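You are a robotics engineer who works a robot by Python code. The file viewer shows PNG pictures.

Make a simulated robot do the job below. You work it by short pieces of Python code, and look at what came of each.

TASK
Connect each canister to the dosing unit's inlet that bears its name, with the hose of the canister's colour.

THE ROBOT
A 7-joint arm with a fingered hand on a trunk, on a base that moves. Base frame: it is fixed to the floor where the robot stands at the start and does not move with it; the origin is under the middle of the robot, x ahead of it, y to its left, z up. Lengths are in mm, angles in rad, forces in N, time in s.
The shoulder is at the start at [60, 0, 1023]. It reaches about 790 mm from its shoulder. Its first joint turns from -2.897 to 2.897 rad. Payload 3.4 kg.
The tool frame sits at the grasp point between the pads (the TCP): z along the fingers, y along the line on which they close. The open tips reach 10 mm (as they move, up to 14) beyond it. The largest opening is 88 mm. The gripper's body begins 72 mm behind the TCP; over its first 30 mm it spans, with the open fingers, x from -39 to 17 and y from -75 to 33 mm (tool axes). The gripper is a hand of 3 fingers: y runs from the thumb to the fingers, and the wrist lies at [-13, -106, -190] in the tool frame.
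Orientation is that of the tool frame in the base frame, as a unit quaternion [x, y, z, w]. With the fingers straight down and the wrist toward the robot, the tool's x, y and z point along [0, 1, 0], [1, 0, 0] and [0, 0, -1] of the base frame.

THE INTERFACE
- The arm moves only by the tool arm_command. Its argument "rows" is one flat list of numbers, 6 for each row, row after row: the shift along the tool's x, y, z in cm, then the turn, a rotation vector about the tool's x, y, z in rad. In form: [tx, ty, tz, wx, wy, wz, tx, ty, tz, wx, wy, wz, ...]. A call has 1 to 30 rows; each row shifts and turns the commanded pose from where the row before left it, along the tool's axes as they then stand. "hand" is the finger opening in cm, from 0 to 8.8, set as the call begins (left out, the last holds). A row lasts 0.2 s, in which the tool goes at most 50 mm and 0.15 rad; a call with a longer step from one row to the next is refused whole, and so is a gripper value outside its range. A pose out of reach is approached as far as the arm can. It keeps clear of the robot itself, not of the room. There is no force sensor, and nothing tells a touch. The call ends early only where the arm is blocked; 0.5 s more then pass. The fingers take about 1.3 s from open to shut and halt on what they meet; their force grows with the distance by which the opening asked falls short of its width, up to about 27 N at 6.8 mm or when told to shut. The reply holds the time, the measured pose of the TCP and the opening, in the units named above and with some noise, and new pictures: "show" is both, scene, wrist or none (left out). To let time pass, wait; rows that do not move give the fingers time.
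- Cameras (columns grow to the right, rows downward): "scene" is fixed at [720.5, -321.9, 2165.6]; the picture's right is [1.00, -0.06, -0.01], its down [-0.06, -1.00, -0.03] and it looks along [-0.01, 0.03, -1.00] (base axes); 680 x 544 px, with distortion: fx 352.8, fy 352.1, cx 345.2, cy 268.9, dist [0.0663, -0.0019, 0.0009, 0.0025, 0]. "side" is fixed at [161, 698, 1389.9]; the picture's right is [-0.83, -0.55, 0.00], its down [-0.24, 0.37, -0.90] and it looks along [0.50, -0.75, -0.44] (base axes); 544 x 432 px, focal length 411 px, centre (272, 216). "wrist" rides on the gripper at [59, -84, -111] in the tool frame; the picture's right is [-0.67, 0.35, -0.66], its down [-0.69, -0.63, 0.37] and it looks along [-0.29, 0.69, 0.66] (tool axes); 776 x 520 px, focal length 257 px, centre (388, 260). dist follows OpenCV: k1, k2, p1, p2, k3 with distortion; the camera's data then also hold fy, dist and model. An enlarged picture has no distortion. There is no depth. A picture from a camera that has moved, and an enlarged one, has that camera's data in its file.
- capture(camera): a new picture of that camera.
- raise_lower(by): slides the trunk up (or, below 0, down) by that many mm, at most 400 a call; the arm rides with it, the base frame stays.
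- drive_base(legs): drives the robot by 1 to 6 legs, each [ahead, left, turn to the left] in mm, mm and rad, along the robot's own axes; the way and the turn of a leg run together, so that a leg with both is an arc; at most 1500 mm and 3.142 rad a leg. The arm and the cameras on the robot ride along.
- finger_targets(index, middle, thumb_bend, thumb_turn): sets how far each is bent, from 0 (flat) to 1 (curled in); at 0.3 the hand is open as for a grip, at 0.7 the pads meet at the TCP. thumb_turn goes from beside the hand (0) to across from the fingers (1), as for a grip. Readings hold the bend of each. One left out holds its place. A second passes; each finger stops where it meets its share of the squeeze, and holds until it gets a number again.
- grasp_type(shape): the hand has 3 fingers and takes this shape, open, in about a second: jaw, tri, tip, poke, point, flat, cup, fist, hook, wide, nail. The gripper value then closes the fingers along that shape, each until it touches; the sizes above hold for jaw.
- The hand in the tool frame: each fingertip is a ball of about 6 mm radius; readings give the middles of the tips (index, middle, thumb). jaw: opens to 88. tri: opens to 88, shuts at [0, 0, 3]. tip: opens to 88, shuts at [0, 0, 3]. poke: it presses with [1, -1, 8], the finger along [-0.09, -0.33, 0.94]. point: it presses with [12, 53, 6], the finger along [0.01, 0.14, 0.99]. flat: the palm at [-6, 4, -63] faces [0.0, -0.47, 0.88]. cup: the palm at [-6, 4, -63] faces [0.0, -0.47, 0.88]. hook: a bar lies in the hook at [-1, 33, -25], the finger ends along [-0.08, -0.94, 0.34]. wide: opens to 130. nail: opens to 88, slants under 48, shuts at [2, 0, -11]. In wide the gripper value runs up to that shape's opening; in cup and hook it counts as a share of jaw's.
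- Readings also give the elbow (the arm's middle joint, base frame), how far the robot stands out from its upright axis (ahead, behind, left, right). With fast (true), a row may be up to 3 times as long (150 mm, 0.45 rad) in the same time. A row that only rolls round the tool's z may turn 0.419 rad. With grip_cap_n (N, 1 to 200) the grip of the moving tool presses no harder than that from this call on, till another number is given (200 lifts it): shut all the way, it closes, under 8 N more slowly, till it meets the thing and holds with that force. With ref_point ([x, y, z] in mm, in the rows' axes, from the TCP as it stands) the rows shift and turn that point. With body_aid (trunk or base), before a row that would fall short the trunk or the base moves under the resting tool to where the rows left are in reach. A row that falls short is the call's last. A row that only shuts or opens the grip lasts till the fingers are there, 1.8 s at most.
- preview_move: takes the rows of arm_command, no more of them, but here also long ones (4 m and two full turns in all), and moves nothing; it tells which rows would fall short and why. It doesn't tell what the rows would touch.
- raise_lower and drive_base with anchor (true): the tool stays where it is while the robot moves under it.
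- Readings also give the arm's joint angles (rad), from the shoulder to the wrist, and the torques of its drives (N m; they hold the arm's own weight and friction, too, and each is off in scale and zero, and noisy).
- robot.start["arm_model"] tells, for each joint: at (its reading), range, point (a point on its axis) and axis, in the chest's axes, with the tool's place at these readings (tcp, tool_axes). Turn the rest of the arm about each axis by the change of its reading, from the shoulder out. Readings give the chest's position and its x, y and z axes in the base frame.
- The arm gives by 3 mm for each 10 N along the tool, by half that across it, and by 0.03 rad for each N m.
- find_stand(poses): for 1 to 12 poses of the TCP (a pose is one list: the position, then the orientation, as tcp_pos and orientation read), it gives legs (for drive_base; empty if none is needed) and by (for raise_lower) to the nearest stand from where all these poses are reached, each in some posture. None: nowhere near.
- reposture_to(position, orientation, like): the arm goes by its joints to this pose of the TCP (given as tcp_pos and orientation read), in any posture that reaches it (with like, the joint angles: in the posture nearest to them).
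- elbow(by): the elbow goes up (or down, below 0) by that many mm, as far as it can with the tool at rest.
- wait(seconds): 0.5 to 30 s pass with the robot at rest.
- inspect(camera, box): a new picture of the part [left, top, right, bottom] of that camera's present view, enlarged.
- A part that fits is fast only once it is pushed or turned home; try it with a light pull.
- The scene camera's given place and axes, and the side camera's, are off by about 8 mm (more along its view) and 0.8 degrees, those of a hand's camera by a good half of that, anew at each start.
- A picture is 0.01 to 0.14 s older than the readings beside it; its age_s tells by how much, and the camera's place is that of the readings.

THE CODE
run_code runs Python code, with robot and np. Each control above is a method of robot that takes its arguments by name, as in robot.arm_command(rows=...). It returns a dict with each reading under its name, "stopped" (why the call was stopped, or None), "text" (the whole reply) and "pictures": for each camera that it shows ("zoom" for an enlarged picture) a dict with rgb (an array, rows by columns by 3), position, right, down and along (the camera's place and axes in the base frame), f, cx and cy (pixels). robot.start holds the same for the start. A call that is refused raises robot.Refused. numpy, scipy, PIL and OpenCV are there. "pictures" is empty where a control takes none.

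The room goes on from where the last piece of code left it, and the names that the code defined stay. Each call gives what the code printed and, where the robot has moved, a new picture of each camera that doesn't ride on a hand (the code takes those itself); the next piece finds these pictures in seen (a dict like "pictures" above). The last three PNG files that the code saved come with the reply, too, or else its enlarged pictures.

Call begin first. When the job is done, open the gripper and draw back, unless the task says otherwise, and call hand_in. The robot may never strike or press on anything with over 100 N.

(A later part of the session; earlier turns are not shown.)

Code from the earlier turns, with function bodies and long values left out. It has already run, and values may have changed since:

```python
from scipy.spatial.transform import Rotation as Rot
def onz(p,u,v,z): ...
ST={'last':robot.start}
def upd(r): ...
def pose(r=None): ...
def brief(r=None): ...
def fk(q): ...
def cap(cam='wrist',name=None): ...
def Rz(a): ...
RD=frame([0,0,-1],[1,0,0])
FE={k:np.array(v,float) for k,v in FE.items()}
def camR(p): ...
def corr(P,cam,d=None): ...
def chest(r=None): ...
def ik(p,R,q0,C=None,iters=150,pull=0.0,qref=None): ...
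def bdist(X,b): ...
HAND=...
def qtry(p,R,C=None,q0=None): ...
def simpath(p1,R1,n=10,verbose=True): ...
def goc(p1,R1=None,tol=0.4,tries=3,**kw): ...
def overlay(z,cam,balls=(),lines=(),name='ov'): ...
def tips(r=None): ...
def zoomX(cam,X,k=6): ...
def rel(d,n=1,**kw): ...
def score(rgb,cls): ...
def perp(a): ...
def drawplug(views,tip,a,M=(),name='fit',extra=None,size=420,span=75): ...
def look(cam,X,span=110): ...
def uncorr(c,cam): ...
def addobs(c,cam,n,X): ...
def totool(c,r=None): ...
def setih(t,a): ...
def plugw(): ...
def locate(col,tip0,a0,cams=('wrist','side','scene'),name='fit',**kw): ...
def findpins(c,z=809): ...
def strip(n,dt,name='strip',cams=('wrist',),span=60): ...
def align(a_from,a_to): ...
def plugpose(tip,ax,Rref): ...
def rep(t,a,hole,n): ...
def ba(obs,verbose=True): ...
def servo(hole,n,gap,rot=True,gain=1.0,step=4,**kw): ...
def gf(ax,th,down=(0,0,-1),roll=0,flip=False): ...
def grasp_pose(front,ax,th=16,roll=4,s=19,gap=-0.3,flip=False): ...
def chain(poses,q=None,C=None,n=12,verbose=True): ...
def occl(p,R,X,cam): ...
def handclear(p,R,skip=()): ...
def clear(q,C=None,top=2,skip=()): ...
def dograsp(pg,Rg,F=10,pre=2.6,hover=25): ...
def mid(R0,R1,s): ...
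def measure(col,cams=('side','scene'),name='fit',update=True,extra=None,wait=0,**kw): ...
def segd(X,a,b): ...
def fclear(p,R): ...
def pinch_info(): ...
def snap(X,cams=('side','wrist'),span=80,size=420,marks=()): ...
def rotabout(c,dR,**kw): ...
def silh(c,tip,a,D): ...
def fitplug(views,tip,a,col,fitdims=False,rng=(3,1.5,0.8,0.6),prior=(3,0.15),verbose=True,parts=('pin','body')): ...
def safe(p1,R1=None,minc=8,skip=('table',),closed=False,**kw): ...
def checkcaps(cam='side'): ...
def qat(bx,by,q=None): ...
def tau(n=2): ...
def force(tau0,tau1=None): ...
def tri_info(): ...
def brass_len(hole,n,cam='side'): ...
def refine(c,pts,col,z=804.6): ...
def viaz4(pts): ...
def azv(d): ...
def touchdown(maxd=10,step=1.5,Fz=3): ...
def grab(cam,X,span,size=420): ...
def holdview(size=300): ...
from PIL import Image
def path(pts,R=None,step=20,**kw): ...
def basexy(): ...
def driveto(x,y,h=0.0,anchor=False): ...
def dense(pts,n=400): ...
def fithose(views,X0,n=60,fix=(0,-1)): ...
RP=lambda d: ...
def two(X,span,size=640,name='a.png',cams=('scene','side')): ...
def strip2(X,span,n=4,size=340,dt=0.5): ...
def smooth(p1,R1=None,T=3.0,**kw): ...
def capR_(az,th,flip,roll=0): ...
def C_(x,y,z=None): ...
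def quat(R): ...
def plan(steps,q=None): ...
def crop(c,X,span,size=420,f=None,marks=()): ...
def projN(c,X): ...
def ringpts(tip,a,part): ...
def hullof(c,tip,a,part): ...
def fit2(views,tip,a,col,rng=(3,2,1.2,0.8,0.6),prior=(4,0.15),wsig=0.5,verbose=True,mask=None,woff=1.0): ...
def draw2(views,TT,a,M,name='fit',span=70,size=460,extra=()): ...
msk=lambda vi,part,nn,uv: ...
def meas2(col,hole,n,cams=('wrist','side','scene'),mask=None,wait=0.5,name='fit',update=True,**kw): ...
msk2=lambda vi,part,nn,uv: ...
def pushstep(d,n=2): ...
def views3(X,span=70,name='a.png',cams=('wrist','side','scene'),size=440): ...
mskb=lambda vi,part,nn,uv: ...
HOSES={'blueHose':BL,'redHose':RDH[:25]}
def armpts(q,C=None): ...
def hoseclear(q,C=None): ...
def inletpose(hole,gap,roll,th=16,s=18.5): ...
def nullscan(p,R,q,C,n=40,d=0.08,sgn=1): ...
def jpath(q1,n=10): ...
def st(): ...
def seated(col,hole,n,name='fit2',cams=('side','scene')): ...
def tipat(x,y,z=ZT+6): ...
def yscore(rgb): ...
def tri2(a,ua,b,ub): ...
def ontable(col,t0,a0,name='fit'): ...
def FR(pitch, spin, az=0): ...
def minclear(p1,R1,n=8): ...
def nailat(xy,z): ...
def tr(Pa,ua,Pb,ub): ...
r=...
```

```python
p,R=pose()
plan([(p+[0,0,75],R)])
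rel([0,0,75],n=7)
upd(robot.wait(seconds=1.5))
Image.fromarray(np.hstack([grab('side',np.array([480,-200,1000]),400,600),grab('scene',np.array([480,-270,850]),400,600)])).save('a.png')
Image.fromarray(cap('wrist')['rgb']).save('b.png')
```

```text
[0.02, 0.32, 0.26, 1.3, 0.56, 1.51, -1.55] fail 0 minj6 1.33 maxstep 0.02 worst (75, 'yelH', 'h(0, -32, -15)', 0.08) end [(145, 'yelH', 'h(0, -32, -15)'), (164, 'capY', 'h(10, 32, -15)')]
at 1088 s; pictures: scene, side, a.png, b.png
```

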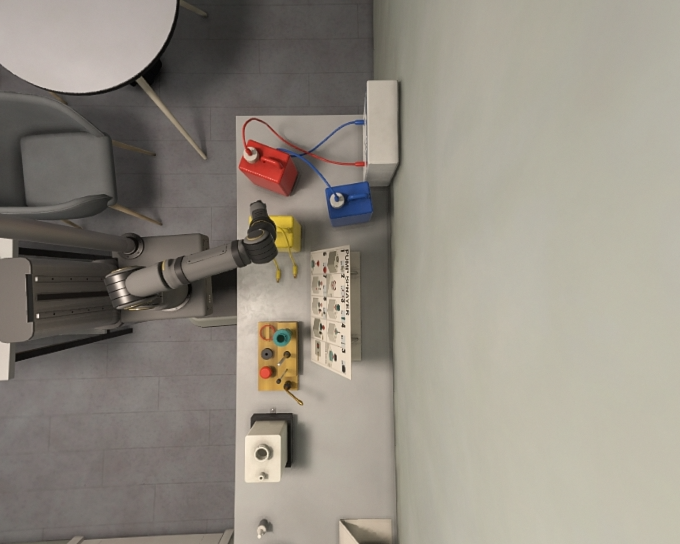

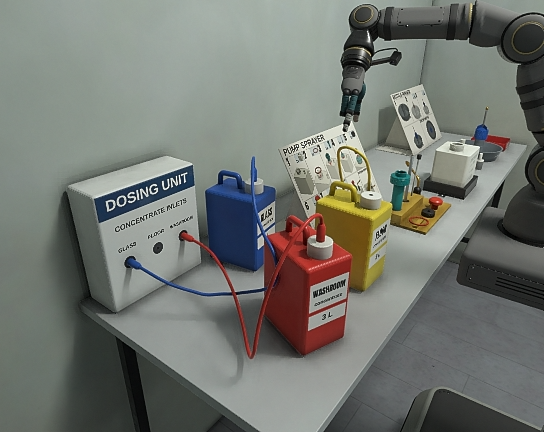

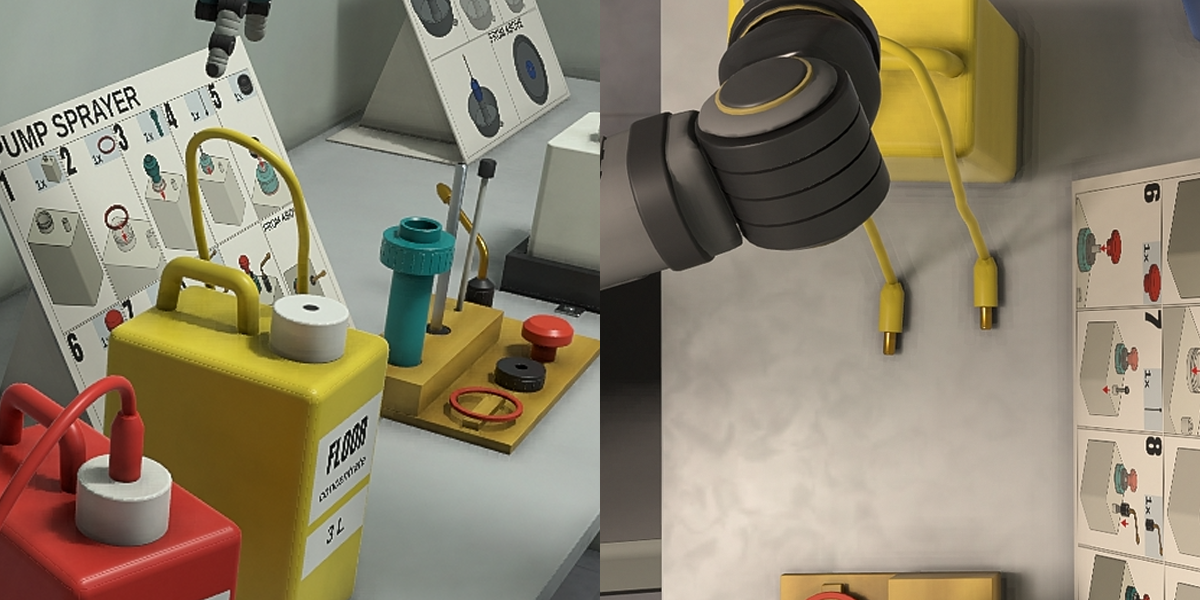

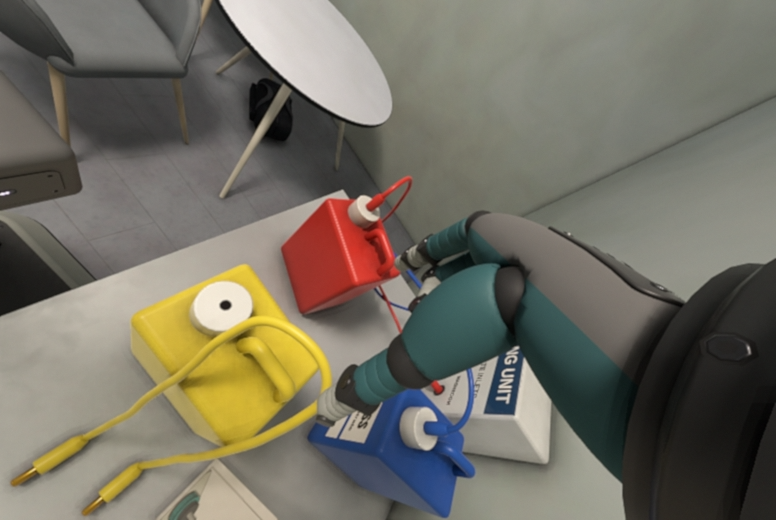

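```python
S=look('scene',np.array([505,-280,808.]),span=160)
Image.fromarray(S['rgb']).save('a.png')
print(HOSES.keys())
```

```text
dict_keys(['blueHose', 'redHose'])
at 1088 s; pictures: a.png
```

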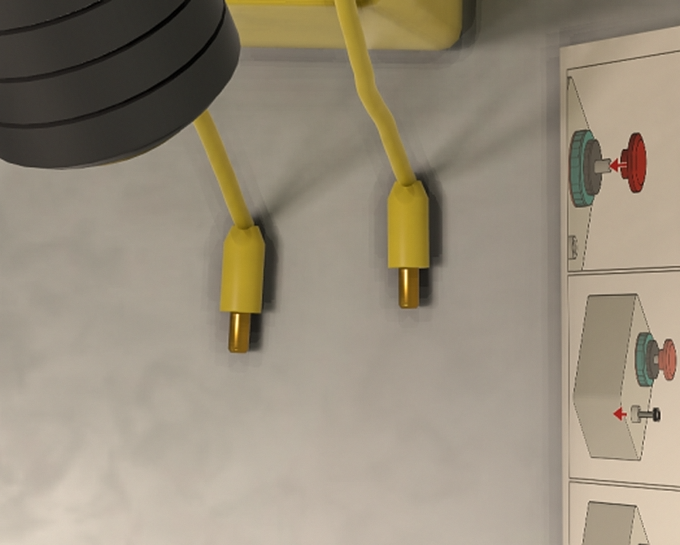

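```python
t1=onz(S,238.5,352,808.2);r1=onz(S,244,228,808.2);a1=(t1-r1)/np.linalg.norm(t1-r1)
t2=onz(S,408.5,307,808.2);r2=onz(S,408,183,808.2);a2=(t2-r2)/np.linalg.norm(t2-r2)
print(t1,a1.round(3).tolist(),t2,a2.round(3).tolist())
pg,Rg=grasp_pose(t1-16*a1,a1,th=2,roll=1,s=15.5);print(pg,Rg)
def cappose(az,gap,th=2,s=15.5,roll=1):
    R=capR_(az,th,False,roll);return cY+np.array([0,0,gap+16+s])-R@[0,0,3.2],R
for b in [(0,-300),(-40,-330),(-40,-250),(20,-380)]:
  for az in [0,20,40]:
    print('base',b,'az',az)
    pc,Rc=cappose(az,20)
    plan([((470,-330,1150),Rz(40)@RD),('b',)+b,((470,-330,950),RD),(pg,Rg),(pg+[0,-10,100],Rg),((455,-260,1070),Rc),(pc,Rc),cappose(az,-16)])
```

```text
[ 461.9 -305.5  808.2] [-0.11, -0.994, 0.0] [ 529.4 -292.7  808.2] [-0.063, -0.998, 0.0]
[ 465.3 -274.1  809.7] [[ 0.1  1.   0. ]
 [ 1.  -0.1 -0. ]
 [-0.   0.  -1. ]]
base (0, -300) az 0
Traceback (most recent call last):
  File "code227", line 10, in <module>
    pc,Rc=cappose(az,20)
          ~~~~~~~^^^^^^^
  File "code227", line 6, in cappose
    R=capR_(az,th,False,roll);return cY+np.array([0,0,gap+16+s])-R@[0,0,3.2],R
                                     ^^
NameError: name 'cY' is not defined
at 1088 s; pictures: none, as the robot has not moved
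```

```python
print(FE);cY=np.array(FE['cY']);iF=np.array(FE['iF'])
for b in [(0,-300),(-40,-330),(-40,-250),(20,-380)]:
  for az in [0,25]:
    print('base',b,'az',az)
    pc,Rc=cappose(az,20)
    plan([((470,-330,1150),Rz(40)@RD),('b',)+b,((470,-330,950),RD),(pg,Rg),(pg+[0,-10,100],Rg),((455,-260,1070),Rc),(pc,Rc),cappose(az,-16)])
```

```text
tep 0.36 worst (32, 'yel', 'h(63, -94, -120)', 0.08) end [(61, 'yel', 'h(-13, -52, -119)'), (68, 'capY', 'h(0, -44, -35)')]
[-0.44, 0.71, 0.57, 1.9, 1.36, -1.83, 0.9] fail 0 minj6 1.63 maxstep 0.04 worst (35, 'capY', 'h(-10, 32, -15)', 1.0) end [(35, 'capY', 'h(-10, 32, -15)'), (56, 'yelH', 'h(-10, 32, -15)')]
[-0.46, 0.81, 0.54, 1.88, 1.33, -1.84, 0.98] fail 0 minj6 1.83 maxstep 0.01 worst (4, 'capY', 'h(-10, 32, -15)', 1.0) end [(4, 'capY', 'h(-10, 32, -15)'), (22, 'yel', 'h(-12, 42, -35)')]
base (-40, -330) az 25
[0.35, -0.19, -0.02, 1.99, 0.63, 1.09, -1.29] fail 0 minj6 1.09 maxstep 0.10 worst (133, 'yelH', 'h(10, 32, -15)', 0.33) end [(190, 'card2', 'h(-10, 32, -15)'), (192, 'yel', 'h(10, 32, -15)')]
base (-40, -330) [0.27, 0.14, 0.07, 1.62, 0.57, 1.02, -1.12] fail 0 maxj4 1.95 [(190, 'card2', 'h(-10, 32, -15)'), (192, 'yel', 'h(10, 32, -15)')]
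[-0.02, 0.31, -0.06, 2.12, 0.48, 0.08, -0.5] fail 0 minj6 0.08 maxstep 0.08 worst (62, 'card2', 'h(-12, 42, -35)', 1.0) end [(62, 'card2', 'h(-12, 42, -35)'), (89, 'yel', 'h(63, -94, -120)')]
[-0.18, 0.75, 0.0, 2.05, 0.63, -0.36, -0.38] fail 0 minj6 0.00 maxstep 0.04 worst (10, 'yel', 'h(63, -94, -120)', 1.0) end [(10, 'yel', 'h(63, -94, -120)'), (13, 'table', 'h(0, -32, -15)')]
[-0.54, 0.45, -0.41, 2.14, 0.94, -0.07, -0.64] fail 0 minj6 0.07 maxstep 0.08 worst (10, 'yel', 'h(63, -94, -120)', 0.08) end [(22, 'yel', 'h(63, -94, -120)'), (46, 'capY', 'h(63, -94, -120)')]
[0.36, 0.41, 0.74, 2.54, 0.55, -1.44, 1.17] fail 4 minj6 0.20 maxstep 0.39 worst (36, 'yel', 'h(63, -94, -120)', 0.08) end [(79, 'yel', 'h(0, -44, -35)'), (86, 'capY', 'h(0, -44, -35)')]
[0.02, 0.61, 0.87, 2.29, 0.86, -1.65, 0.94] fail 0 minj6 1.46 maxstep 0.04 worst (36, 'capY', 'h(-10, 32, -15)', 1.0) end [(36, 'capY', 'h(-10, 32, -15)'), (46, 'yelH', 'h(-10, 32, -15)')]
[-0.04, 0.75, 0.79, 2.26, 0.79, -1.73, 1.0] fail 0 minj6 1.66 maxstep 0.01 worst (8, 'capY', 'h(-10, 32, -15)', 1.0) end [(8, 'capY', 'h(-10, 32, -15)'), (21, 'yel', 'h(-12, 42, -35)')]
base (-40, -250) az 0
[0.35, -0.19, -0.02, 1.99, 0.63, 1.09, -1.29] fail 0 minj6 1.09 maxstep 0.10 worst (133, 'yelH', 'h(10, 32, -15)', 0.33) end [(190, 'card2', 'h(-10, 32, -15)'), (192, 'yel', 'h(10, 32, -15)')]
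base (-40, -250) [0.37, 0.24, -0.04, 1.5, 0.64, 1.16, -1.29] fail 0 maxj4 1.93 [(190, 'card2', 'h(-10, 32, -15)'), (192, 'yel', 'h(10, 32, -15)')]
[0.3, 0.34, 0.04, 2.06, 0.93, 0.18, -1.15] fail 0 minj6 0.18 maxstep 0.08 worst (62, 'card2', 'h(-12, 42, -35)', 1.0) end [(62, 'card2', 'h(-12, 42, -35)'), (89, 'yel', 'h(63, -94, -120)')]
[0.72, 0.93, 0.7, 2.07, 0.71, -0.56, -1.12] fail 0 minj6 0.03 maxstep 0.16 worst (10, 'yel', 'h(63, -94, -120)', 1.0) end [(10, 'yel', 'h(63, -94, -120)'), (13, 'table', 'h(0, -32, -15)')]
[0.7, 0.5, 0.67, 2.15, 1.19, -0.29, -1.38] fail 0 minj6 0.29 maxstep 0.06 worst (10, 'yel', 'h(63, -94, -120)', 0.08) end [(22, 'yel', 'h(63, -94, -120)'), (46, 'capY', 'h(63, -94, -120)')]
[0.86, 1.05, 1.25, 2.43, 0.48, -1.99, 0.65] fail 3 minj6 0.36 maxstep 0.40 worst (32, 'yel', 'h(63, -94, -120)', 0.08) end [(61, 'yel', 'h(-13, -52, -119)'), (68, 'capY', 'h(0, -44, -35)')]
[0.15, 0.8, 1.0, 2.17, 1.05, -1.99, 0.89] fail 0 minj6 1.99 maxstep 0.08 worst (35, 'capY', 'h(-10, 32, -15)', 1.0) end [(35, 'capY', 'h(-10, 32, -15)'), (56, 'yelH', 'h(-10, 32, -15)')]
[0.05, 0.87, 0.87, 2.14, 1.04, -1.99, 0.99] fail 0 minj6 1.99 maxstep 0.01 worst (4, 'capY', 'h(-10, 32, -15)', 1.0) end [(4, 'capY', 'h(-10, 32, -15)'), (22, 'yel', 'h(-12, 42, -35)')]
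base (-40, -250) az 25
[0.35, -0.19, -0.02, 1.99, 0.63, 1.09, -1.29] fail 0 minj6 1.09 maxstep 0.10 worst (133, 'yelH', 'h(10, 32, -15)', 0.33) end [(190, 'card2', 'h(-10, 32, -15)'), (192, 'yel', 'h(10, 32, -15)')]
base (-40, -250) [0.37, 0.24, -0.04, 1.5, 0.64, 1.16, -1.29] fail 0 maxj4 1.93 [(190, 'card2', 'h(-10, 32, -15)'), (192, 'yel', 'h(10, 32, -15)')]
[0.3, 0.34, 0.04, 2.06, 0.93, 0.18, -1.15] fail 0 minj6 0.18 maxstep 0.08 worst (62, 'card2', 'h(-12, 42, -35)', 1.0) end [(62, 'card2', 'h(-12, 42, -35)'), (89, 'yel', 'h(63, -94, -120)')]
[0.72, 0.93, 0.7, 2.07, 0.71, -0.56, -1.12] fail 0 minj6 0.03 maxstep 0.16 worst (10, 'yel', 'h(63, -94, -120)', 1.0) end [(10, 'yel', 'h(63, -94, -120)'), (13, 'table', 'h(0, -32, -15)')]
[0.7, 0.5, 0.67, 2.15, 1.19, -0.29, -1.38] fail 0 minj6 0.29 maxstep 0.06 worst (10, 'yel', 'h(63, -94, -120)', 0.08) end [(22, 'yel', 'h(63, -94, -120)'), (46, 'capY', 'h(63, -94, -120)')]
[1.49, 1.57, 1.35, 2.55, -0.19, -1.36, 0.09] fail 5 minj6 0.29 maxstep 0.34 worst (36, 'yel', 'h(63, -94, -120)', 0.08) end [(92, 'yel', 'h(0, -44, -35)'), (104, 'capY', 'h(0, -44, -35)')]
[0.86, 1.68, 1.42, 2.5, -0.16, -1.87, -0.01] fail 8 minj6 1.41 maxstep 0.06 worst (36, 'capY', 'h(-10, 32, -15)', 1.0) end [(36, 'capY', 'h(-10, 32, -15)'), (46, 'yelH', 'h(-10, 32, -15)')]
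[0.85, 1.7, 1.29, 2.46, -0.25, -1.86, 0.07] fail 0 minj6 1.86 maxstep 0.01 worst (8, 'capY', 'h(-10, 32, -15)', 1.0) end [(8, 'capY', 'h(-10, 32, -15)'), (21, 'yel', 'h(-12, 42, -35)')]
base (20, -380) az 0
[0.35, -0.19, -0.02, 1.99, 0.63, 1.09, -1.29] fail 0 minj6 1.09 maxstep 0.10 worst (133, 'yelH', 'h(10, 32, -15)', 0.33) end [(190, 'card2', 'h(-10, 32, -15)'), (192, 'yel', 'h(10, 32, -15)')]
base (20, -380) [0.25, -0.11, 0.15, 1.91, 0.58, 0.95, -1.04] fail 0 maxj4 1.98 [(190, 'card2', 'h(-10, 32, -15)'), (192, 'yel', 'h(10, 32, -15)')]
[-0.67, 0.15, -0.55, 2.36, -0.8, 0.01, 0.95] fail 0 minj6 0.01 maxstep 0.57 worst (62, 'card2', 'h(-12, 42, -35)', 1.0) end [(62, 'card2', 'h(-12, 42, -35)'), (89, 'yel', 'h(63, -94, -120)')]
[-1.19, 0.94, -0.79, 2.23, -0.27, -0.3, 1.18] fail 0 minj6 0.04 maxstep 0.21 worst (10, 'yel', 'h(63, -94, -120)', 1.0) end [(10, 'yel', 'h(63, -94, -120)'), (13, 'table', 'h(0, -32, -15)')]
[-1.28, 0.5, -0.97, 2.33, -0.46, -0.06, 1.06] fail 0 minj6 0.06 maxstep 0.04 worst (10, 'yel', 'h(63, -94, -120)', 0.08) end [(22, 'yel', 'h(63, -94, -120)'), (46, 'capY', 'h(63, -94, -120)')]
[-2.25, 2.04, -1.52, 2.31, 0.77, 0.71, 2.66] fail 5 minj6 0.03 maxstep 0.34 worst (28, 'yel', 'h(0, -44, -35)', 0.5) end [(61, 'yel', 'h(-13, -52, -119)'), (68, 'capY', 'h(0, -44, -35)')]
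[-2.13, 2.02, -1.74, 1.85, 0.58, 1.07, 2.8] fail 0 minj6 0.74 maxstep 0.04 worst (35, 'capY', 'h(-10, 32, -15)', 1.0) end [(35, 'capY', 'h(-10, 32, -15)'), (56, 'yelH', 'h(-10, 32, -15)')]
[-2.15, 2.04, -1.64, 1.82, 0.57, 1.07, 2.91] fail 0 minj6 1.07 maxstep 0.01 worst (4, 'capY', 'h(-10, 32, -15)', 1.0) end [(4, 'capY', 'h(-10, 32, -15)'), (22, 'yel', 'h(-12, 42, -35)')]
base (20, -380) az 25
[0.35, -0.19, -0.02, 1.99, 0.63, 1.09, -1.29] fail 0 minj6 1.09 maxstep 0.10 worst (133, 'yelH', 'h(10, 32, -15)', 0.33) end [(190, 'card2', 'h(-10, 32, -15)'), (192, 'yel', 'h(10, 32, -15)')]
base (20, -380) [0.25, -0.11, 0.15, 1.91, 0.58, 0.95, -1.04] fail 0 maxj4 1.98 [(190, 'card2', 'h(-10, 32, -15)'), (192, 'yel', 'h(10, 32, -15)')]
[-0.67, 0.15, -0.55, 2.36, -0.8, 0.01, 0.95] fail 0 minj6 0.01 maxstep 0.57 worst (62, 'card2', 'h(-12, 42, -35)', 1.0) end [(62, 'card2', 'h(-12, 42, -35)'), (89, 'yel', 'h(63, -94, -120)')]
[-1.19, 0.94, -0.79, 2.23, -0.27, -0.3, 1.18] fail 0 minj6 0.04 maxstep 0.21 worst (10, 'yel', 'h(63, -94, -120)', 1.0) end [(10, 'yel', 'h(63, -94, -120)'), (13, 'table', 'h(0, -32, -15)')]
[-1.28, 0.5, -0.97, 2.33, -0.46, -0.06, 1.06] fail 0 minj6 0.06 maxstep 0.04 worst (10, 'yel', 'h(63, -94, -120)', 0.08) end [(22, 'yel', 'h(63, -94, -120)'), (46, 'capY', 'h(63, -94, -120)')]
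[-1.98, 0.66, -1.18, 2.55, 1.16, -0.91, 1.62] fail 9 minj6 0.16 maxstep 0.17 worst (36, 'yel', 'h(63, -94, -120)', 0.08) end [(70, 'capY', 'h(0, -44, -35)'), (78, 'yel', 'h(-13, -52, -119)')]
[-2.01, 0.72, -0.99, 2.26, 1.66, -0.94, 1.14] fail 0 minj6 0.90 maxstep 0.05 worst (36, 'capY', 'h(-10, 32, -15)', 1.0) end [(36, 'capY', 'h(-10, 32, -15)'), (46, 'yelH', 'h(-10, 32, -15)')]
[-1.95, 0.85, -0.9, 2.24, 1.69, -0.92, 1.24] fail 0 minj6 0.92 maxstep 0.01 worst (8, 'capY', 'h(-10, 32, -15)', 1.0) end [(8, 'capY', 'h(-10, 32, -15)'), (21, 'yel', 'h(-12, 42, -35)')]
at 1088 s; pictures: none, as the robot has not moved
```

```python
print(HAND)
LIM=np.array(robot.start['arm_model']['range'])
def evalpath(poses,q,C,n=8):
    t,R0,_,_=fk(q);cp,cR=C;p0=cR@t+cp;R0=cR@R0;bad=0;mj6=9;mx=0;marg=9;worst=(999,);Q=[]
    for p1,R1 in poses:
        rv=Rot.from_matrix(R0.T@R1).as_rotvec()
        for s in np.linspace(0,1,n+1)[1:]:
            qo=q;q,ok=ik(p0+(np.array(p1)-p0)*s,R0@Rot.from_rotvec(rv*s).as_matrix(),q,C);bad+=not ok
            mj6=min(mj6,abs(q[5]));mx=max(mx,np.abs(q-qo).max());marg=min(marg,(q-LIM[:,0]).min(),(LIM[:,1]-q).min());worst=min(worst,clear(q,C,skip=('table',))[0])
        p0,R0=np.array(p1,float),R1;Q.append(q)
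    return dict(bad=bad,mj6=round(mj6,2),mx=round(mx,2),marg=round(marg,2),worst=worst),Q
qs=np.array([-0.18,0.75,0.0,2.05,0.63,-0.36,-0.38])
import time;T0=time.time()
for cz in [1114,1040]:
  for b in [(-65,-400),(-65,-330),(-65,-260)]:
    C=C_(b[0],b[1],cz);q,ok=ik(pg,Rg,qs,C)
    for az in [0,20]:
        pc,Rc=cappose(az,25)
        e,Q=evalpath([(pg+[0,-8,30],Rg),((462,-285,930),mid(Rg,Rc,0.6)),((458,-255,1075),Rc),(pc,Rc),cappose(az,-16)],q,C,n=5)
        print(cz,b,az,ok,e,Q[0].round(2).tolist(),Q[-1].round(2).tolist())
print(time.time()-T0)
```

```text
[((10, 32, -15), 8), ((-10, 32, -15), 8), ((10, 42, -35), 9), ((-12, 42, -35), 9), ((8, 30, -72), 11), ((-14, 30, -72), 11), ((0, -32, -15), 8), ((0, -44, -35), 10), ((0, -38, -60), 15), ((-8, 0, -85), 22), ((-10, -25, -100), 22), ((-13, -52, -119), 38), ((-13, -70, -143), 39), ((-13, -88, -166), 40), ((63, -94, -120), 28), ((35, -72, -122), 15)]
1114 (-65, -400) 0 True {'bad': 0, 'mj6': np.float64(0.18), 'mx': np.float64(0.38), 'marg': np.float64(0.15), 'worst': (4, 'capY', 'h(-10, 32, -15)')} [-0.58, 0.76, -0.28, 1.91, 1.15, -0.18, -0.66] [-0.6, 0.99, 0.51, 1.5, 1.3, -1.86, 0.8]
1114 (-65, -400) 20 True {'bad': 0, 'mj6': np.float64(0.18), 'mx': np.float64(0.38), 'marg': np.float64(0.23), 'worst': (8, 'capY', 'h(-10, 32, -15)')} [-0.58, 0.76, -0.28, 1.91, 1.15, -0.18, -0.66] [-0.33, 0.88, 0.68, 1.88, 0.95, -1.73, 0.87]
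1114 (-65, -330) 0 True {'bad': 0, 'mj6': np.float64(0.23), 'mx': np.float64(0.28), 'marg': np.float64(0.03), 'worst': (4, 'capY', 'h(-10, 32, -15)')} [-0.23, 0.7, -0.09, 1.98, 0.71, -0.23, -0.46] [-0.22, 0.98, 0.79, 1.8, 1.08, -1.98, 0.86]
1114 (-65, -330) 20 True {'bad': 0, 'mj6': np.float64(0.23), 'mx': np.float64(0.31), 'marg': np.float64(0.13), 'worst': (8, 'capY', 'h(-10, 32, -15)')} [-0.23, 0.7, -0.09, 1.98, 0.71, -0.23, -0.46] [0.06, 0.92, 0.92, 2.12, 0.71, -1.82, 0.84]
1114 (-65, -260) 0 True {'bad': 0, 'mj6': np.float64(0.23), 'mx': np.float64(0.25), 'marg': np.float64(0.02), 'worst': (4, 'capY', 'h(-10, 32, -15)')} [0.07, 0.69, 0.03, 2.0, 0.37, -0.23, -0.34] [0.06, 0.95, 0.89, 2.03, 0.96, -1.99, 0.9]
1114 (-65, -260) 20 True {'bad': 0, 'mj6': np.float64(0.23), 'mx': np.float64(0.3), 'marg': np.float64(0.08), 'worst': (8, 'capY', 'h(-10, 32, -15)')} [0.07, 0.69, 0.03, 2.0, 0.37, -0.23, -0.34] [0.44, 1.01, 1.06, 2.31, 0.45, -1.85, 0.75]
1040 (-65, -400) 0 True {'bad': 0, 'mj6': np.float64(0.18), 'mx': np.float64(0.53), 'marg': np.float64(0.27), 'worst': (4, 'capY', 'h(-10, 32, -15)')} [-1.18, 0.83, -1.01, 1.95, 1.29, 0.27, -0.54] [-0.89, 0.74, 0.11, 1.54, 1.58, -1.65, 0.68]
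1040 (-65, -400) 20 True {'bad': 0, 'mj6': np.float64(0.02), 'mx': np.float64(0.72), 'marg': np.float64(0.02), 'worst': (8, 'capY', 'h(-10, 32, -15)')} [-1.18, 0.83, -1.01, 1.95, 1.29, 0.27, -0.54] [-1.99, 1.45, -1.49, 1.92, 2.84, -0.4, 0.22]
1040 (-65, -330) 0 True {'bad': 0, 'mj6': np.float64(0.0), 'mx': np.float64(0.52), 'marg': np.float64(0.16), 'worst': (4, 'capY', 'h(-10, 32, -15)')} [-0.63, 0.54, -0.53, 2.03, 0.97, 0.02, -0.62] [-0.37, 0.65, 0.6, 1.84, 1.32, -1.78, 0.77]
1040 (-65, -330) 20 True {'bad': 0, 'mj6': np.float64(0.0), 'mx': np.float64(0.6), 'marg': np.float64(0.09), 'worst': (8, 'capY', 'h(-10, 32, -15)')} [-0.63, 0.54, -0.53, 2.03, 0.97, 0.02, -0.62] [0.03, 0.56, 0.9, 2.16, 0.97, -1.6, 0.82]
1040 (-65, -260) 0 True {'bad': 0, 'mj6': np.float64(0.03), 'mx': np.float64(0.42), 'marg': np.float64(0.1), 'worst': (4, 'capY', 'h(-10, 32, -15)')} [-0.1, 0.47, -0.16, 2.04, 0.54, -0.03, -0.46] [0.1, 0.67, 0.96, 2.07, 1.12, -1.86, 0.79]
1040 (-65, -260) 20 True {'bad': 0, 'mj6': np.float64(0.03), 'mx': np.float64(0.5), 'marg': np.float64(0.05), 'worst': (8, 'capY', 'h(-10, 32, -15)')} [-0.1, 0.47, -0.16, 2.04, 0.54, -0.03, -0.46] [0.5, 0.59, 1.18, 2.35, 0.78, -1.6, 0.81]
2.7012667655944824
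at 1088 s; pictures: none, as the robot has not moved
```

```python
print({k:v for k,v in ST['last'].items() if k not in ('pictures','text')})
P0=corr(robot.start['pictures']['scene'],'scene')
Image.fromarray(P0['rgb']).resize((1360,1088)).save('a.png')
print(onz(P0,131,260,0),onz(P0,131,329,0),[onz(P0,17,233,z).round() for z in (700,800,900)],[onz(P0,14,379,z).round() for z in (700,800,900)])
```

```text
{'stopped': None, 'clock': 1088.2, 'tcp_pos': [508.3, -125.7, 1181.9], 'orientation': [-0.088, 0.996, -0.002, 0.0], 'width': 83.5, 'shape': 'nail', 'bend': [0.32, 0.93, 0.32, 0.98], 'fingertips': [[-0.1, 47.6, 2.4], [-7.3, -3.0, -38.7], [-0.4, -48.4, 2.2]], 'joint angles': [0.017, 0.325, 0.264, 1.295, 0.56, 1.503, -1.546], 'joint torques': [0.41, -9.78, 0.6, -6.32, 0.41, 0.06, 0.13], 'elbow': [234.3, -298.2, 1351.8], 'trunk travel left (down, up)': [-587.0, 3.0], 'robot x, y, heading': [60.8, -303.3, 0.007], 'stands out': [522.0, 251.0, 262.0, 270.0], 'chest position': [61.4, -302.8, 1112.6], 'chest axes': [[1.0, 0.0004, 0.0002], [-0.0004, 1.0, -0.0007], [-0.0002, 0.0007, 1.0]]}
[-574.4  -97.5    0. ] [-594.1 -514.2    0. ] [array([-586.,  -27.,  700.]), array([-496.,  -47.,  800.]), array([-407.,  -66.,  900.])] [array([-616., -608.,  700.]), array([-524., -588.,  800.]), array([-433., -568.,  900.])]
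at 1088 s; pictures: a.png
```

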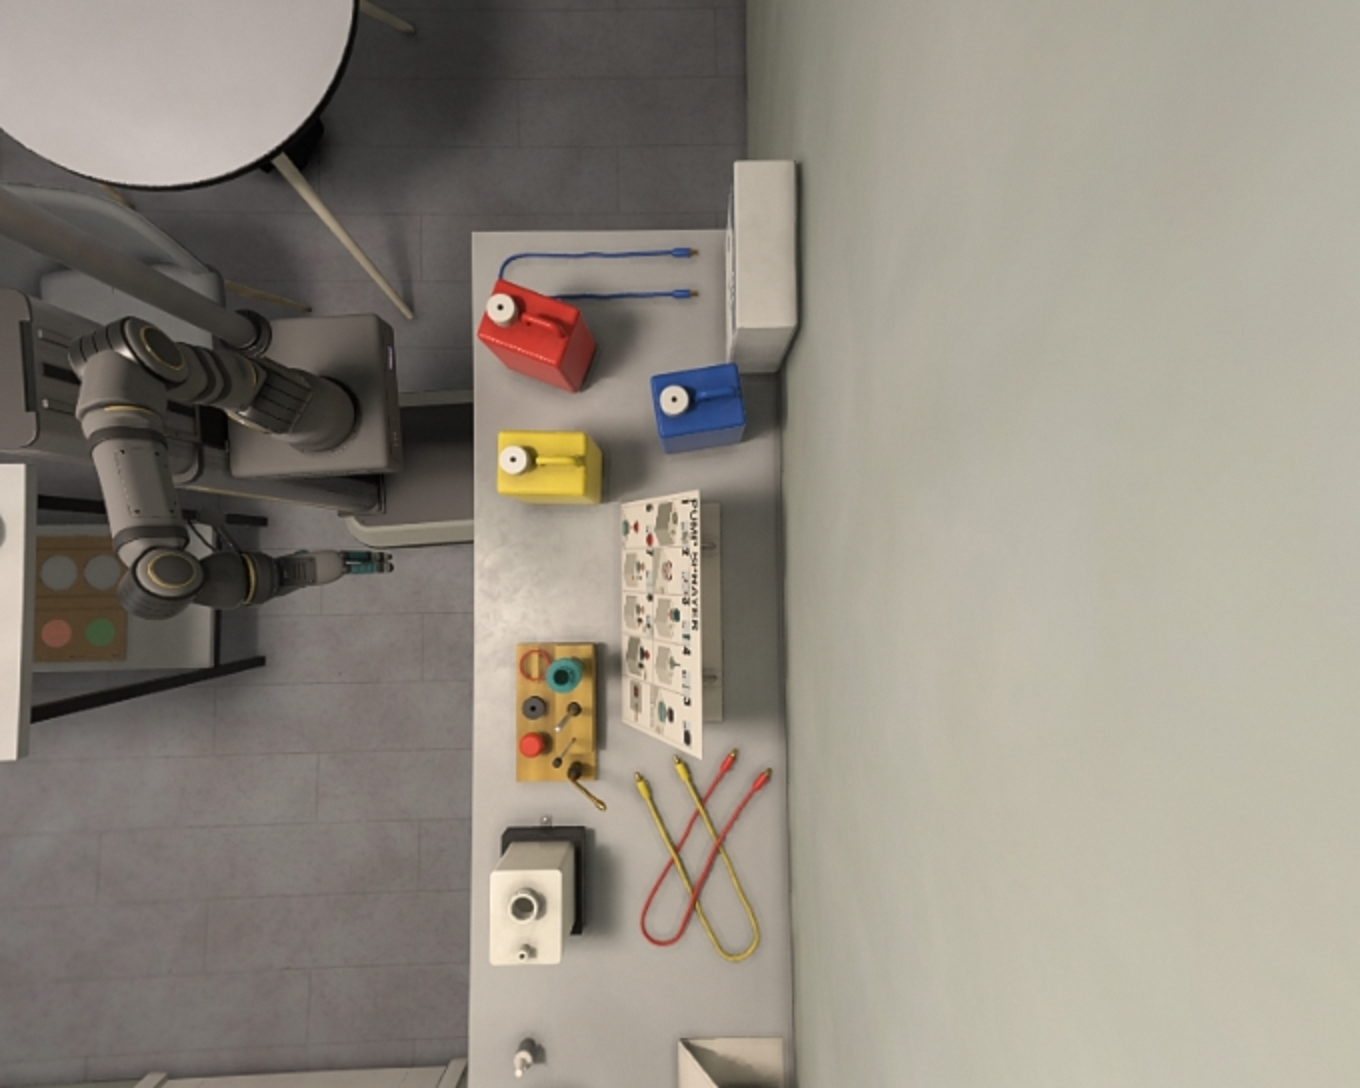

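```python
plan([((500,-300,1185),Rz(70)@RD),((500,-300,1120),Rz(10)@RD)])
path([((500,-300,1185),Rz(70)@RD),((500,-300,1120),Rz(10)@RD)],step=30)
driveto(-62,-400)
upd(robot.grasp_type(shape='tri'))
plan([((455,-345,960),Rg),(pg+[-4,-25,60],Rg),(pg,Rg)])
```

```text
[0.31, 0.08, 0.04, 1.58, 0.65, 1.45, -1.57] fail 0 minj6 1.45 maxstep 0.04 worst (143, 'yelH', 'h(10, 32, -15)', 0.17) end [(190, 'yelH', 'h(10, 32, -15)'), (198, 'card', 'h(-10, 32, -15)')]
[0.37, -0.25, 0.23, 2.13, 0.39, 0.66, -0.53] fail 0 minj6 0.66 maxstep 0.13 worst (150, 'card2', 'h(-10, 32, -15)', 1.0) end [(150, 'card2', 'h(-10, 32, -15)'), (152, 'card', 'h(-12, 42, -35)')]
t 1092.0 p [ 499.9 -298.5 1118.4] w 83.5 stop None q [0.35, -0.24, 0.22, 2.13, 0.38, 0.66, -0.52] elb [97.4, -286.7, 1373.4]
   err [-0.1  1.5 -1.6]
[-123.47388588428197, -95.83803787972347, -0.007] -> [ -59.7 -399.1   -0. ] None
t 1093.7 p [ 377.8 -396.7 1119.6] w 83.5 stop None q [0.35, -0.24, 0.22, 2.13, 0.38, 0.66, -0.52] elb [-27.3, -386.5, 1374.9]
[-0.05, 0.32, 0.13, 2.07, -1.14, 0.26, 1.31] fail 0 minj6 0.26 maxstep 0.24 worst (77, 'card2', 'h(10, 42, -35)', 1.0) end [(77, 'card2', 'h(10, 42, -35)'), (95, 'tall', 'h(-12, 42, -35)')]
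[-0.3, 0.62, -0.0, 1.98, -1.83, 0.28, 2.15] fail 0 minj6 0.23 maxstep 0.08 worst (29, 'yel', 'h(63, -94, -120)', 1.0) end [(29, 'yel', 'h(63, -94, -120)'), (61, 'capY', 'h(63, -94, -120)')]
[-0.29, 0.84, 0.07, 1.86, -2.02, 0.38, 2.36] fail 0 minj6 0.29 maxstep 0.03 worst (10, 'yel', 'h(63, -94, -120)', 1.0) end [(10, 'yel', 'h(63, -94, -120)'), (13, 'table', 'h(0, -32, -15)')]
at 1095 s; pictures: scene, side
```

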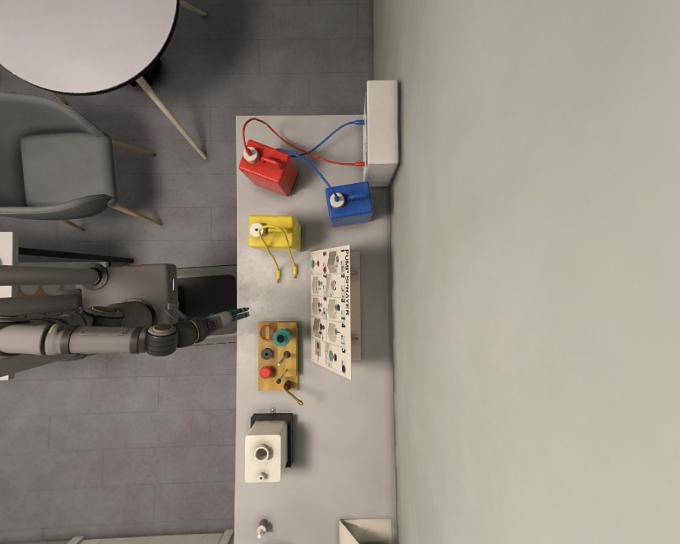

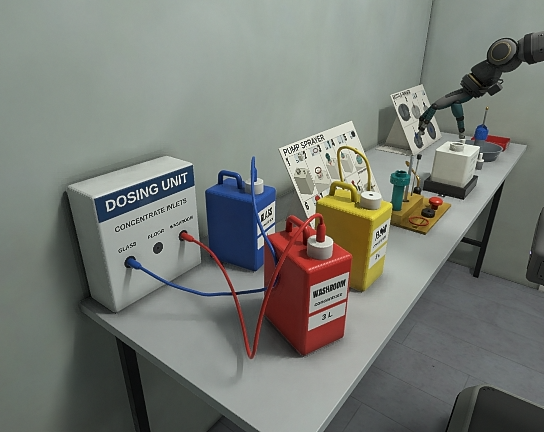

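```python
for mp in [((420,-370,1050),Rz(12)@RP(35)),((430,-350,1020),Rz(15)@RP(30)),((440,-350,1000),Rz(18)@RP(25))]:
    print('--')
    q=plan([mp,((455,-335,930),Rg),(pg+[-4,-25,60],Rg),(pg,Rg)])
    C=chest();pc,Rc=cappose(20,25)
    print(evalpath([(pg+[0,-8,30],Rg),((462,-285,930),mid(Rg,Rc,0.6)),((458,-255,1075),Rc),(pc,Rc),cappose(20,-16)],q,C,n=5)[0])
```

```text
--
[-0.04, -0.04, -0.14, 2.55, 2.66, 0.67, -2.86] fail 1 minj6 0.19 maxstep 0.51 worst (114, 'tall', 'h(0, -32, -15)', 1.0) end [(114, 'tall', 'h(0, -32, -15)'), (163, 'card2', 'h(-10, 32, -15)')]
[-0.71, 0.47, -0.55, 2.07, 2.77, -0.06, -2.41] fail 2 minj6 0.02 maxstep 0.78 worst (72, 'yel', 'h(63, -94, -120)', 1.0) end [(72, 'yel', 'h(63, -94, -120)'), (77, 'card2', 'h(10, 42, -35)')]
[-0.82, 0.73, -0.59, 1.98, 2.84, 0.04, -2.27] fail 0 minj6 0.00 maxstep 0.02 worst (29, 'yel', 'h(63, -94, -120)', 1.0) end [(29, 'yel', 'h(63, -94, -120)'), (62, 'capY', 'h(63, -94, -120)')]
[-0.89, 0.97, -0.6, 1.86, 2.84, 0.11, -2.09] fail 0 minj6 0.05 maxstep 0.02 worst (10, 'yel', 'h(63, -94, -120)', 1.0) end [(10, 'yel', 'h(63, -94, -120)'), (13, 'table', 'h(0, -32, -15)')]
{'bad': 1, 'mj6': np.float64(0.02), 'mx': np.float64(0.74), 'marg': np.float64(0.02), 'worst': (8, 'capY', 'h(-10, 32, -15)')}
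--
[-0.06, 0.08, -0.1, 2.48, 2.65, 0.63, -2.85] fail 0 minj6 0.22 maxstep 0.45 worst (113, 'tall', 'h(-10, 32, -15)', 0.92) end [(113, 'tall', 'h(-10, 32, -15)'), (137, 'card2', 'h(-10, 32, -15)')]
[-0.71, 0.47, -0.56, 2.07, 2.84, -0.05, -2.47] fail 0 minj6 0.01 maxstep 0.36 worst (72, 'yel', 'h(63, -94, -120)', 1.0) end [(72, 'yel', 'h(63, -94, -120)'), (77, 'card2', 'h(10, 42, -35)')]
[-0.82, 0.73, -0.59, 1.98, 2.84, 0.04, -2.27] fail 0 minj6 0.00 maxstep 0.02 worst (29, 'yel', 'h(63, -94, -120)', 1.0) end [(29, 'yel', 'h(63, -94, -120)'), (62, 'capY', 'h(63, -94, -120)')]
[-0.89, 0.97, -0.6, 1.86, 2.84, 0.11, -2.09] fail 0 minj6 0.05 maxstep 0.02 worst (10, 'yel', 'h(63, -94, -120)', 1.0) end [(10, 'yel', 'h(63, -94, -120)'), (13, 'table', 'h(0, -32, -15)')]
{'bad': 1, 'mj6': np.float64(0.02), 'mx': np.float64(0.74), 'marg': np.float64(0.02), 'worst': (8, 'capY', 'h(-10, 32, -15)')}
--
[-0.02, 0.17, -0.08, 2.39, 2.48, 0.57, -2.73] fail 0 minj6 0.26 maxstep 0.35 worst (106, 'tall', 'h(-10, 32, -15)', 0.83) end [(106, 'tall', 'h(-10, 32, -15)'), (117, 'card2', 'h(-10, 32, -15)')]
[-0.71, 0.47, -0.56, 2.07, 2.84, -0.05, -2.47] fail 0 minj6 0.00 maxstep 0.19 worst (72, 'yel', 'h(63, -94, -120)', 1.0) end [(72, 'yel', 'h(63, -94, -120)'), (77, 'card2', 'h(10, 42, -35)')]
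[-0.82, 0.73, -0.59, 1.98, 2.84, 0.04, -2.27] fail 0 minj6 0.00 maxstep 0.02 worst (29, 'yel', 'h(63, -94, -120)', 1.0) end [(29, 'yel', 'h(63, -94, -120)'), (62, 'capY', 'h(63, -94, -120)')]
[-0.89, 0.97, -0.6, 1.86, 2.84, 0.11, -2.09] fail 0 minj6 0.05 maxstep 0.02 worst (10, 'yel', 'h(63, -94, -120)', 1.0) end [(10, 'yel', 'h(63, -94, -120)'), (13, 'table', 'h(0, -32, -15)')]
{'bad': 1, 'mj6': np.float64(0.02), 'mx': np.float64(0.74), 'marg': np.float64(0.02), 'worst': (8, 'capY', 'h(-10, 32, -15)')}
at 1095 s; pictures: none, as the robot has not moved
```

```python
ph=np.array([440,-345,915.]);Rh=Rg@Rot.from_rotvec([np.radians(-0),0,0]).as_matrix()
Rh=Rz(-6)@RP(14)
qh,ok=ik(ph,Rh,np.array([-0.2,0.5,0,2.1,0.2,-0.5,-0.2]));print(qh.round(2).tolist(),ok,clear(qh))
jpath(qh)
q=plan([(pg+[-6,-25,50],Rg),(pg,Rg)],qh)
print(evalpath([(pg+[0,-8,30],Rg),((462,-285,930),mid(Rg,Rc,0.6)),((458,-255,1075),Rc),(pc,Rc),cappose(20,-16)],q,chest(),n=5))
```

```text
[-0.27, 0.41, -0.07, 2.3, 0.49, -0.47, -0.22] True [(92, 'tall', 'h(-14, 30, -72)'), (96, 'yel', 'h(63, -94, -120)')]
0.0 [ 378. -396. 1121.] [(152, 'tall', 'h(-10, 32, -15)')] 440
0.1 [ 394. -390. 1102.] [(134, 'tall', 'h(-10, 32, -15)')] 423
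0.2 [ 408. -383. 1081.] [(118, 'tall', 'h(-10, 32, -15)')] 408
0.3 [ 420. -376. 1060.] [(105, 'tall', 'h(-10, 32, -15)')] 395
0.4 [ 430. -369. 1039.] [(95, 'tall', 'h(-10, 32, -15)')] 384
0.5 [ 437. -363. 1016.] [(89, 'tall', 'h(-10, 32, -15)')] 376
0.6 [ 441. -357.  994.] [(87, 'tall', 'h(-10, 32, -15)')] 371
0.7 [ 444. -353.  973.] [(87, 'tall', 'h(-12, 42, -35)')] 368
0.8 [ 444. -349.  952.] [(89, 'tall', 'h(-14, 30, -72)')] 369
0.9 [ 443. -346.  933.] [(89, 'tall', 'h(-14, 30, -72)')] 372
1.0 [ 440. -345.  915.] [(92, 'tall', 'h(-14, 30, -72)')] 377
[-0.61, 0.68, -0.34, 1.98, 1.02, -0.14, -0.55] fail 0 minj6 0.14 maxstep 0.06 worst (30, 'yel', 'h(63, -94, -120)', 1.0) end [(30, 'yel', 'h(63, -94, -120)'), (63, 'table', 'h(0, -32, -15)')]
[-0.57, 0.86, -0.24, 1.86, 1.0, -0.22, -0.48] fail 0 minj6 0.14 maxstep 0.02 worst (10, 'yel', 'h(63, -94, -120)', 1.0) end [(10, 'yel', 'h(63, -94, -120)'), (13, 'table', 'h(0, -32, -15)')]
({'bad': 0, 'mj6': np.float64(0.15), 'mx': np.float64(0.36), 'marg': np.float64(0.23), 'worst': (8, 'capY', 'h(-10, 32, -15)')}, [array([-0.6,  0.8, -0.3,  1.9,  1.1, -0.2, -0.5]), array([ 0. ,  0.7,  0.4,  2.3,  0.4, -1.1,  0.7]), array([-0. ,  0.5,  0.6,  2.3,  0.9, -1.5,  1. ]), array([-0.3,  0.8,  0.7,  1.9,  1. , -1.7,  0.8]), array([-0.4,  0.9,  0.7,  1.9,  1. , -1.7,  0.9])])
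at 1095 s; pictures: none, as the robot has not moved
```

```python
r=upd(robot.reposture_to(position=[float(x) for x in ph],orientation=[float(x) for x in quat(Rh)],like=[float(x) for x in qh]));brief()
safe(pg+[-6,-22,50],Rg,hand=2.6,step=15)
t1n,a1n=ontable('yellow',t1,a1);print(t1,a1.round(3).tolist(),t1n,a1n.round(3).tolist())
```

```text
t 1099.1 p [ 440.4 -345.   915.2] w 81.9 stop None q [-0.26, 0.41, -0.06, 2.29, 0.48, -0.47, -0.23] elb [130.1, -367.9, 1339.0]
t 1100.9 p [ 458.7 -295.8  860.9] w 25.4 stop None q [-0.61, 0.68, -0.34, 1.98, 1.04, -0.14, -0.58] elb [160.3, -299.4, 1295.3]
   err [-0.6  0.3  1.2] [-0.32, -0.31, 0.25]
   worst (28, 'yel', 'h(63, -94, -120)', 1.0)
Traceback (most recent call last):
  File "code234", line 3, in <module>
    t1n,a1n=ontable('yellow',t1,a1);print(t1,a1.round(3).tolist(),t1n,a1n.round(3).tolist())
            ~~~~~~~^^^^^^^^^^^^^^^^
  File "code187", line 6, in ontable
    t,a,M,TT=fit2([c],t0,a0,col,woff=0.01,rng=(5,3,2,1.2,0.8,0.6));draw2([c],TT,a,M,name)
             ~~~~^^^^^^^^^^^^^^^^^^^^^^^^^^^^^^^^^^^^^^^^^^^^^^^^^
  File "code147", line 32, in fit2
    f=np.clip(map_coordinates(SC[vi][part],[P[:,1],P[:,0]],order=1),0,1.2);j=int(2*m)
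              ~~~~~~~~~~~~~~~^^^^^^^^^^^^^^^^^^^^^^^^^^^^^^^^^^^^^^
RuntimeError: input and output rank must be > 0
at 1101 s; pictures: scene, side, 2168_zoom.png
```

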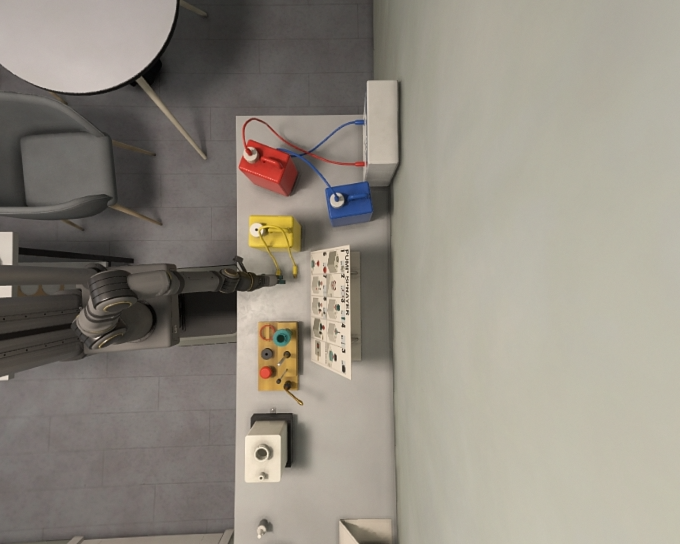

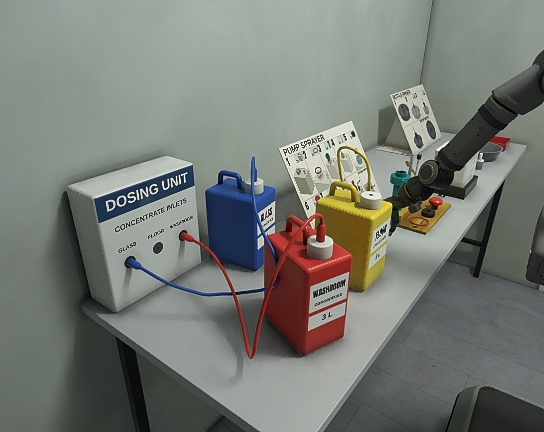

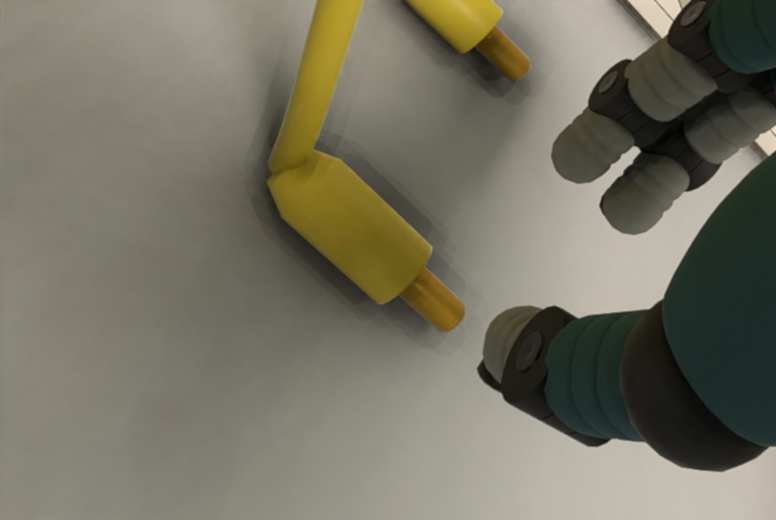

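```python
t1n,a1n=ontable('Y',t1,a1);print(t1,a1.round(3).tolist(),t1n,a1n.round(3).tolist())
```

```text
tip [ 462.  -305.3  807.7] axis [-0.086, -0.994, -0.07] n [93] med 0.31 sd [0.45, 0.4, 0.86] [1.0, 1.5] woff [-0.0, -0.0]
len 42.2
[ 461.9 -305.5  808.2] [-0.11, -0.994, 0.0] [ 461.8 -305.4  808.2] [-0.124, -0.992, 0.0]
at 1101 s; pictures: fit.png
```

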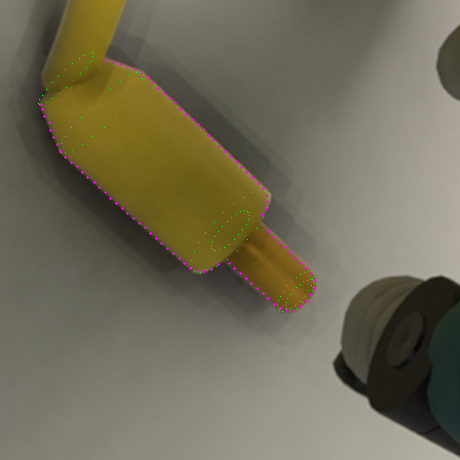

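```python
a1=(a1+a1n)/np.linalg.norm(a1+a1n);t1=(t1+t1n)/2
pg,Rg=grasp_pose(t1-16*a1,a1,th=2,roll=1,s=15.5);print(pg)
safe(pg+[0,0,28],Rg,minc=5,step=12)
goc(pg+[0,0,4],Rg,step=8)
tau0=touchdown()
print(ST['last']['fingertips'],[x.round(1).tolist() for x in tips()])
Image.fromarray(np.hstack([grab('wrist',pg,90,560),grab('scene',pg,120,560)])).save('a.png')
```

```text
[ 465.5 -274.1  809.7]
t 1102.0 p [ 464.7 -274.7  836.5] w 25.0 stop None q [-0.7, 0.8, -0.38, 1.89, 1.15, -0.13, -0.57] elb [170.9, -274.7, 1274.6]
   err [-0.8 -0.6 -1.2] [0.12, 0.06, -0.31]
   worst (9, 'yel', 'h(63, -94, -120)', 1.0)
t 1104.8 p [ 466.2 -274.2  813.7] w 25.0 stop None q [-0.61, 0.85, -0.28, 1.86, 1.06, -0.2, -0.51] elb [185.6, -286.2, 1263.4]
   err [ 0.7 -0.1 -0. ] [-0.05, 0.07, -0.31] [(8, 'yel', 'h(63, -94, -120)'), (18, 'table', 'h(0, -32, -15)')]
touch [ 465.4 -273.9  809.9] [ 2.3  1.1 -4.8] [807.0, 807.6, 808.2]
[[6.4, 18.9, 3.0], [-7.4, 17.8, 2.8], [-0.2, -20.2, 1.4]] [[485.0, -270.0, 807.0], [482.2, -283.5, 807.6], [445.3, -271.7, 808.2]]
at 1109 s; pictures: scene, side, a.png
```

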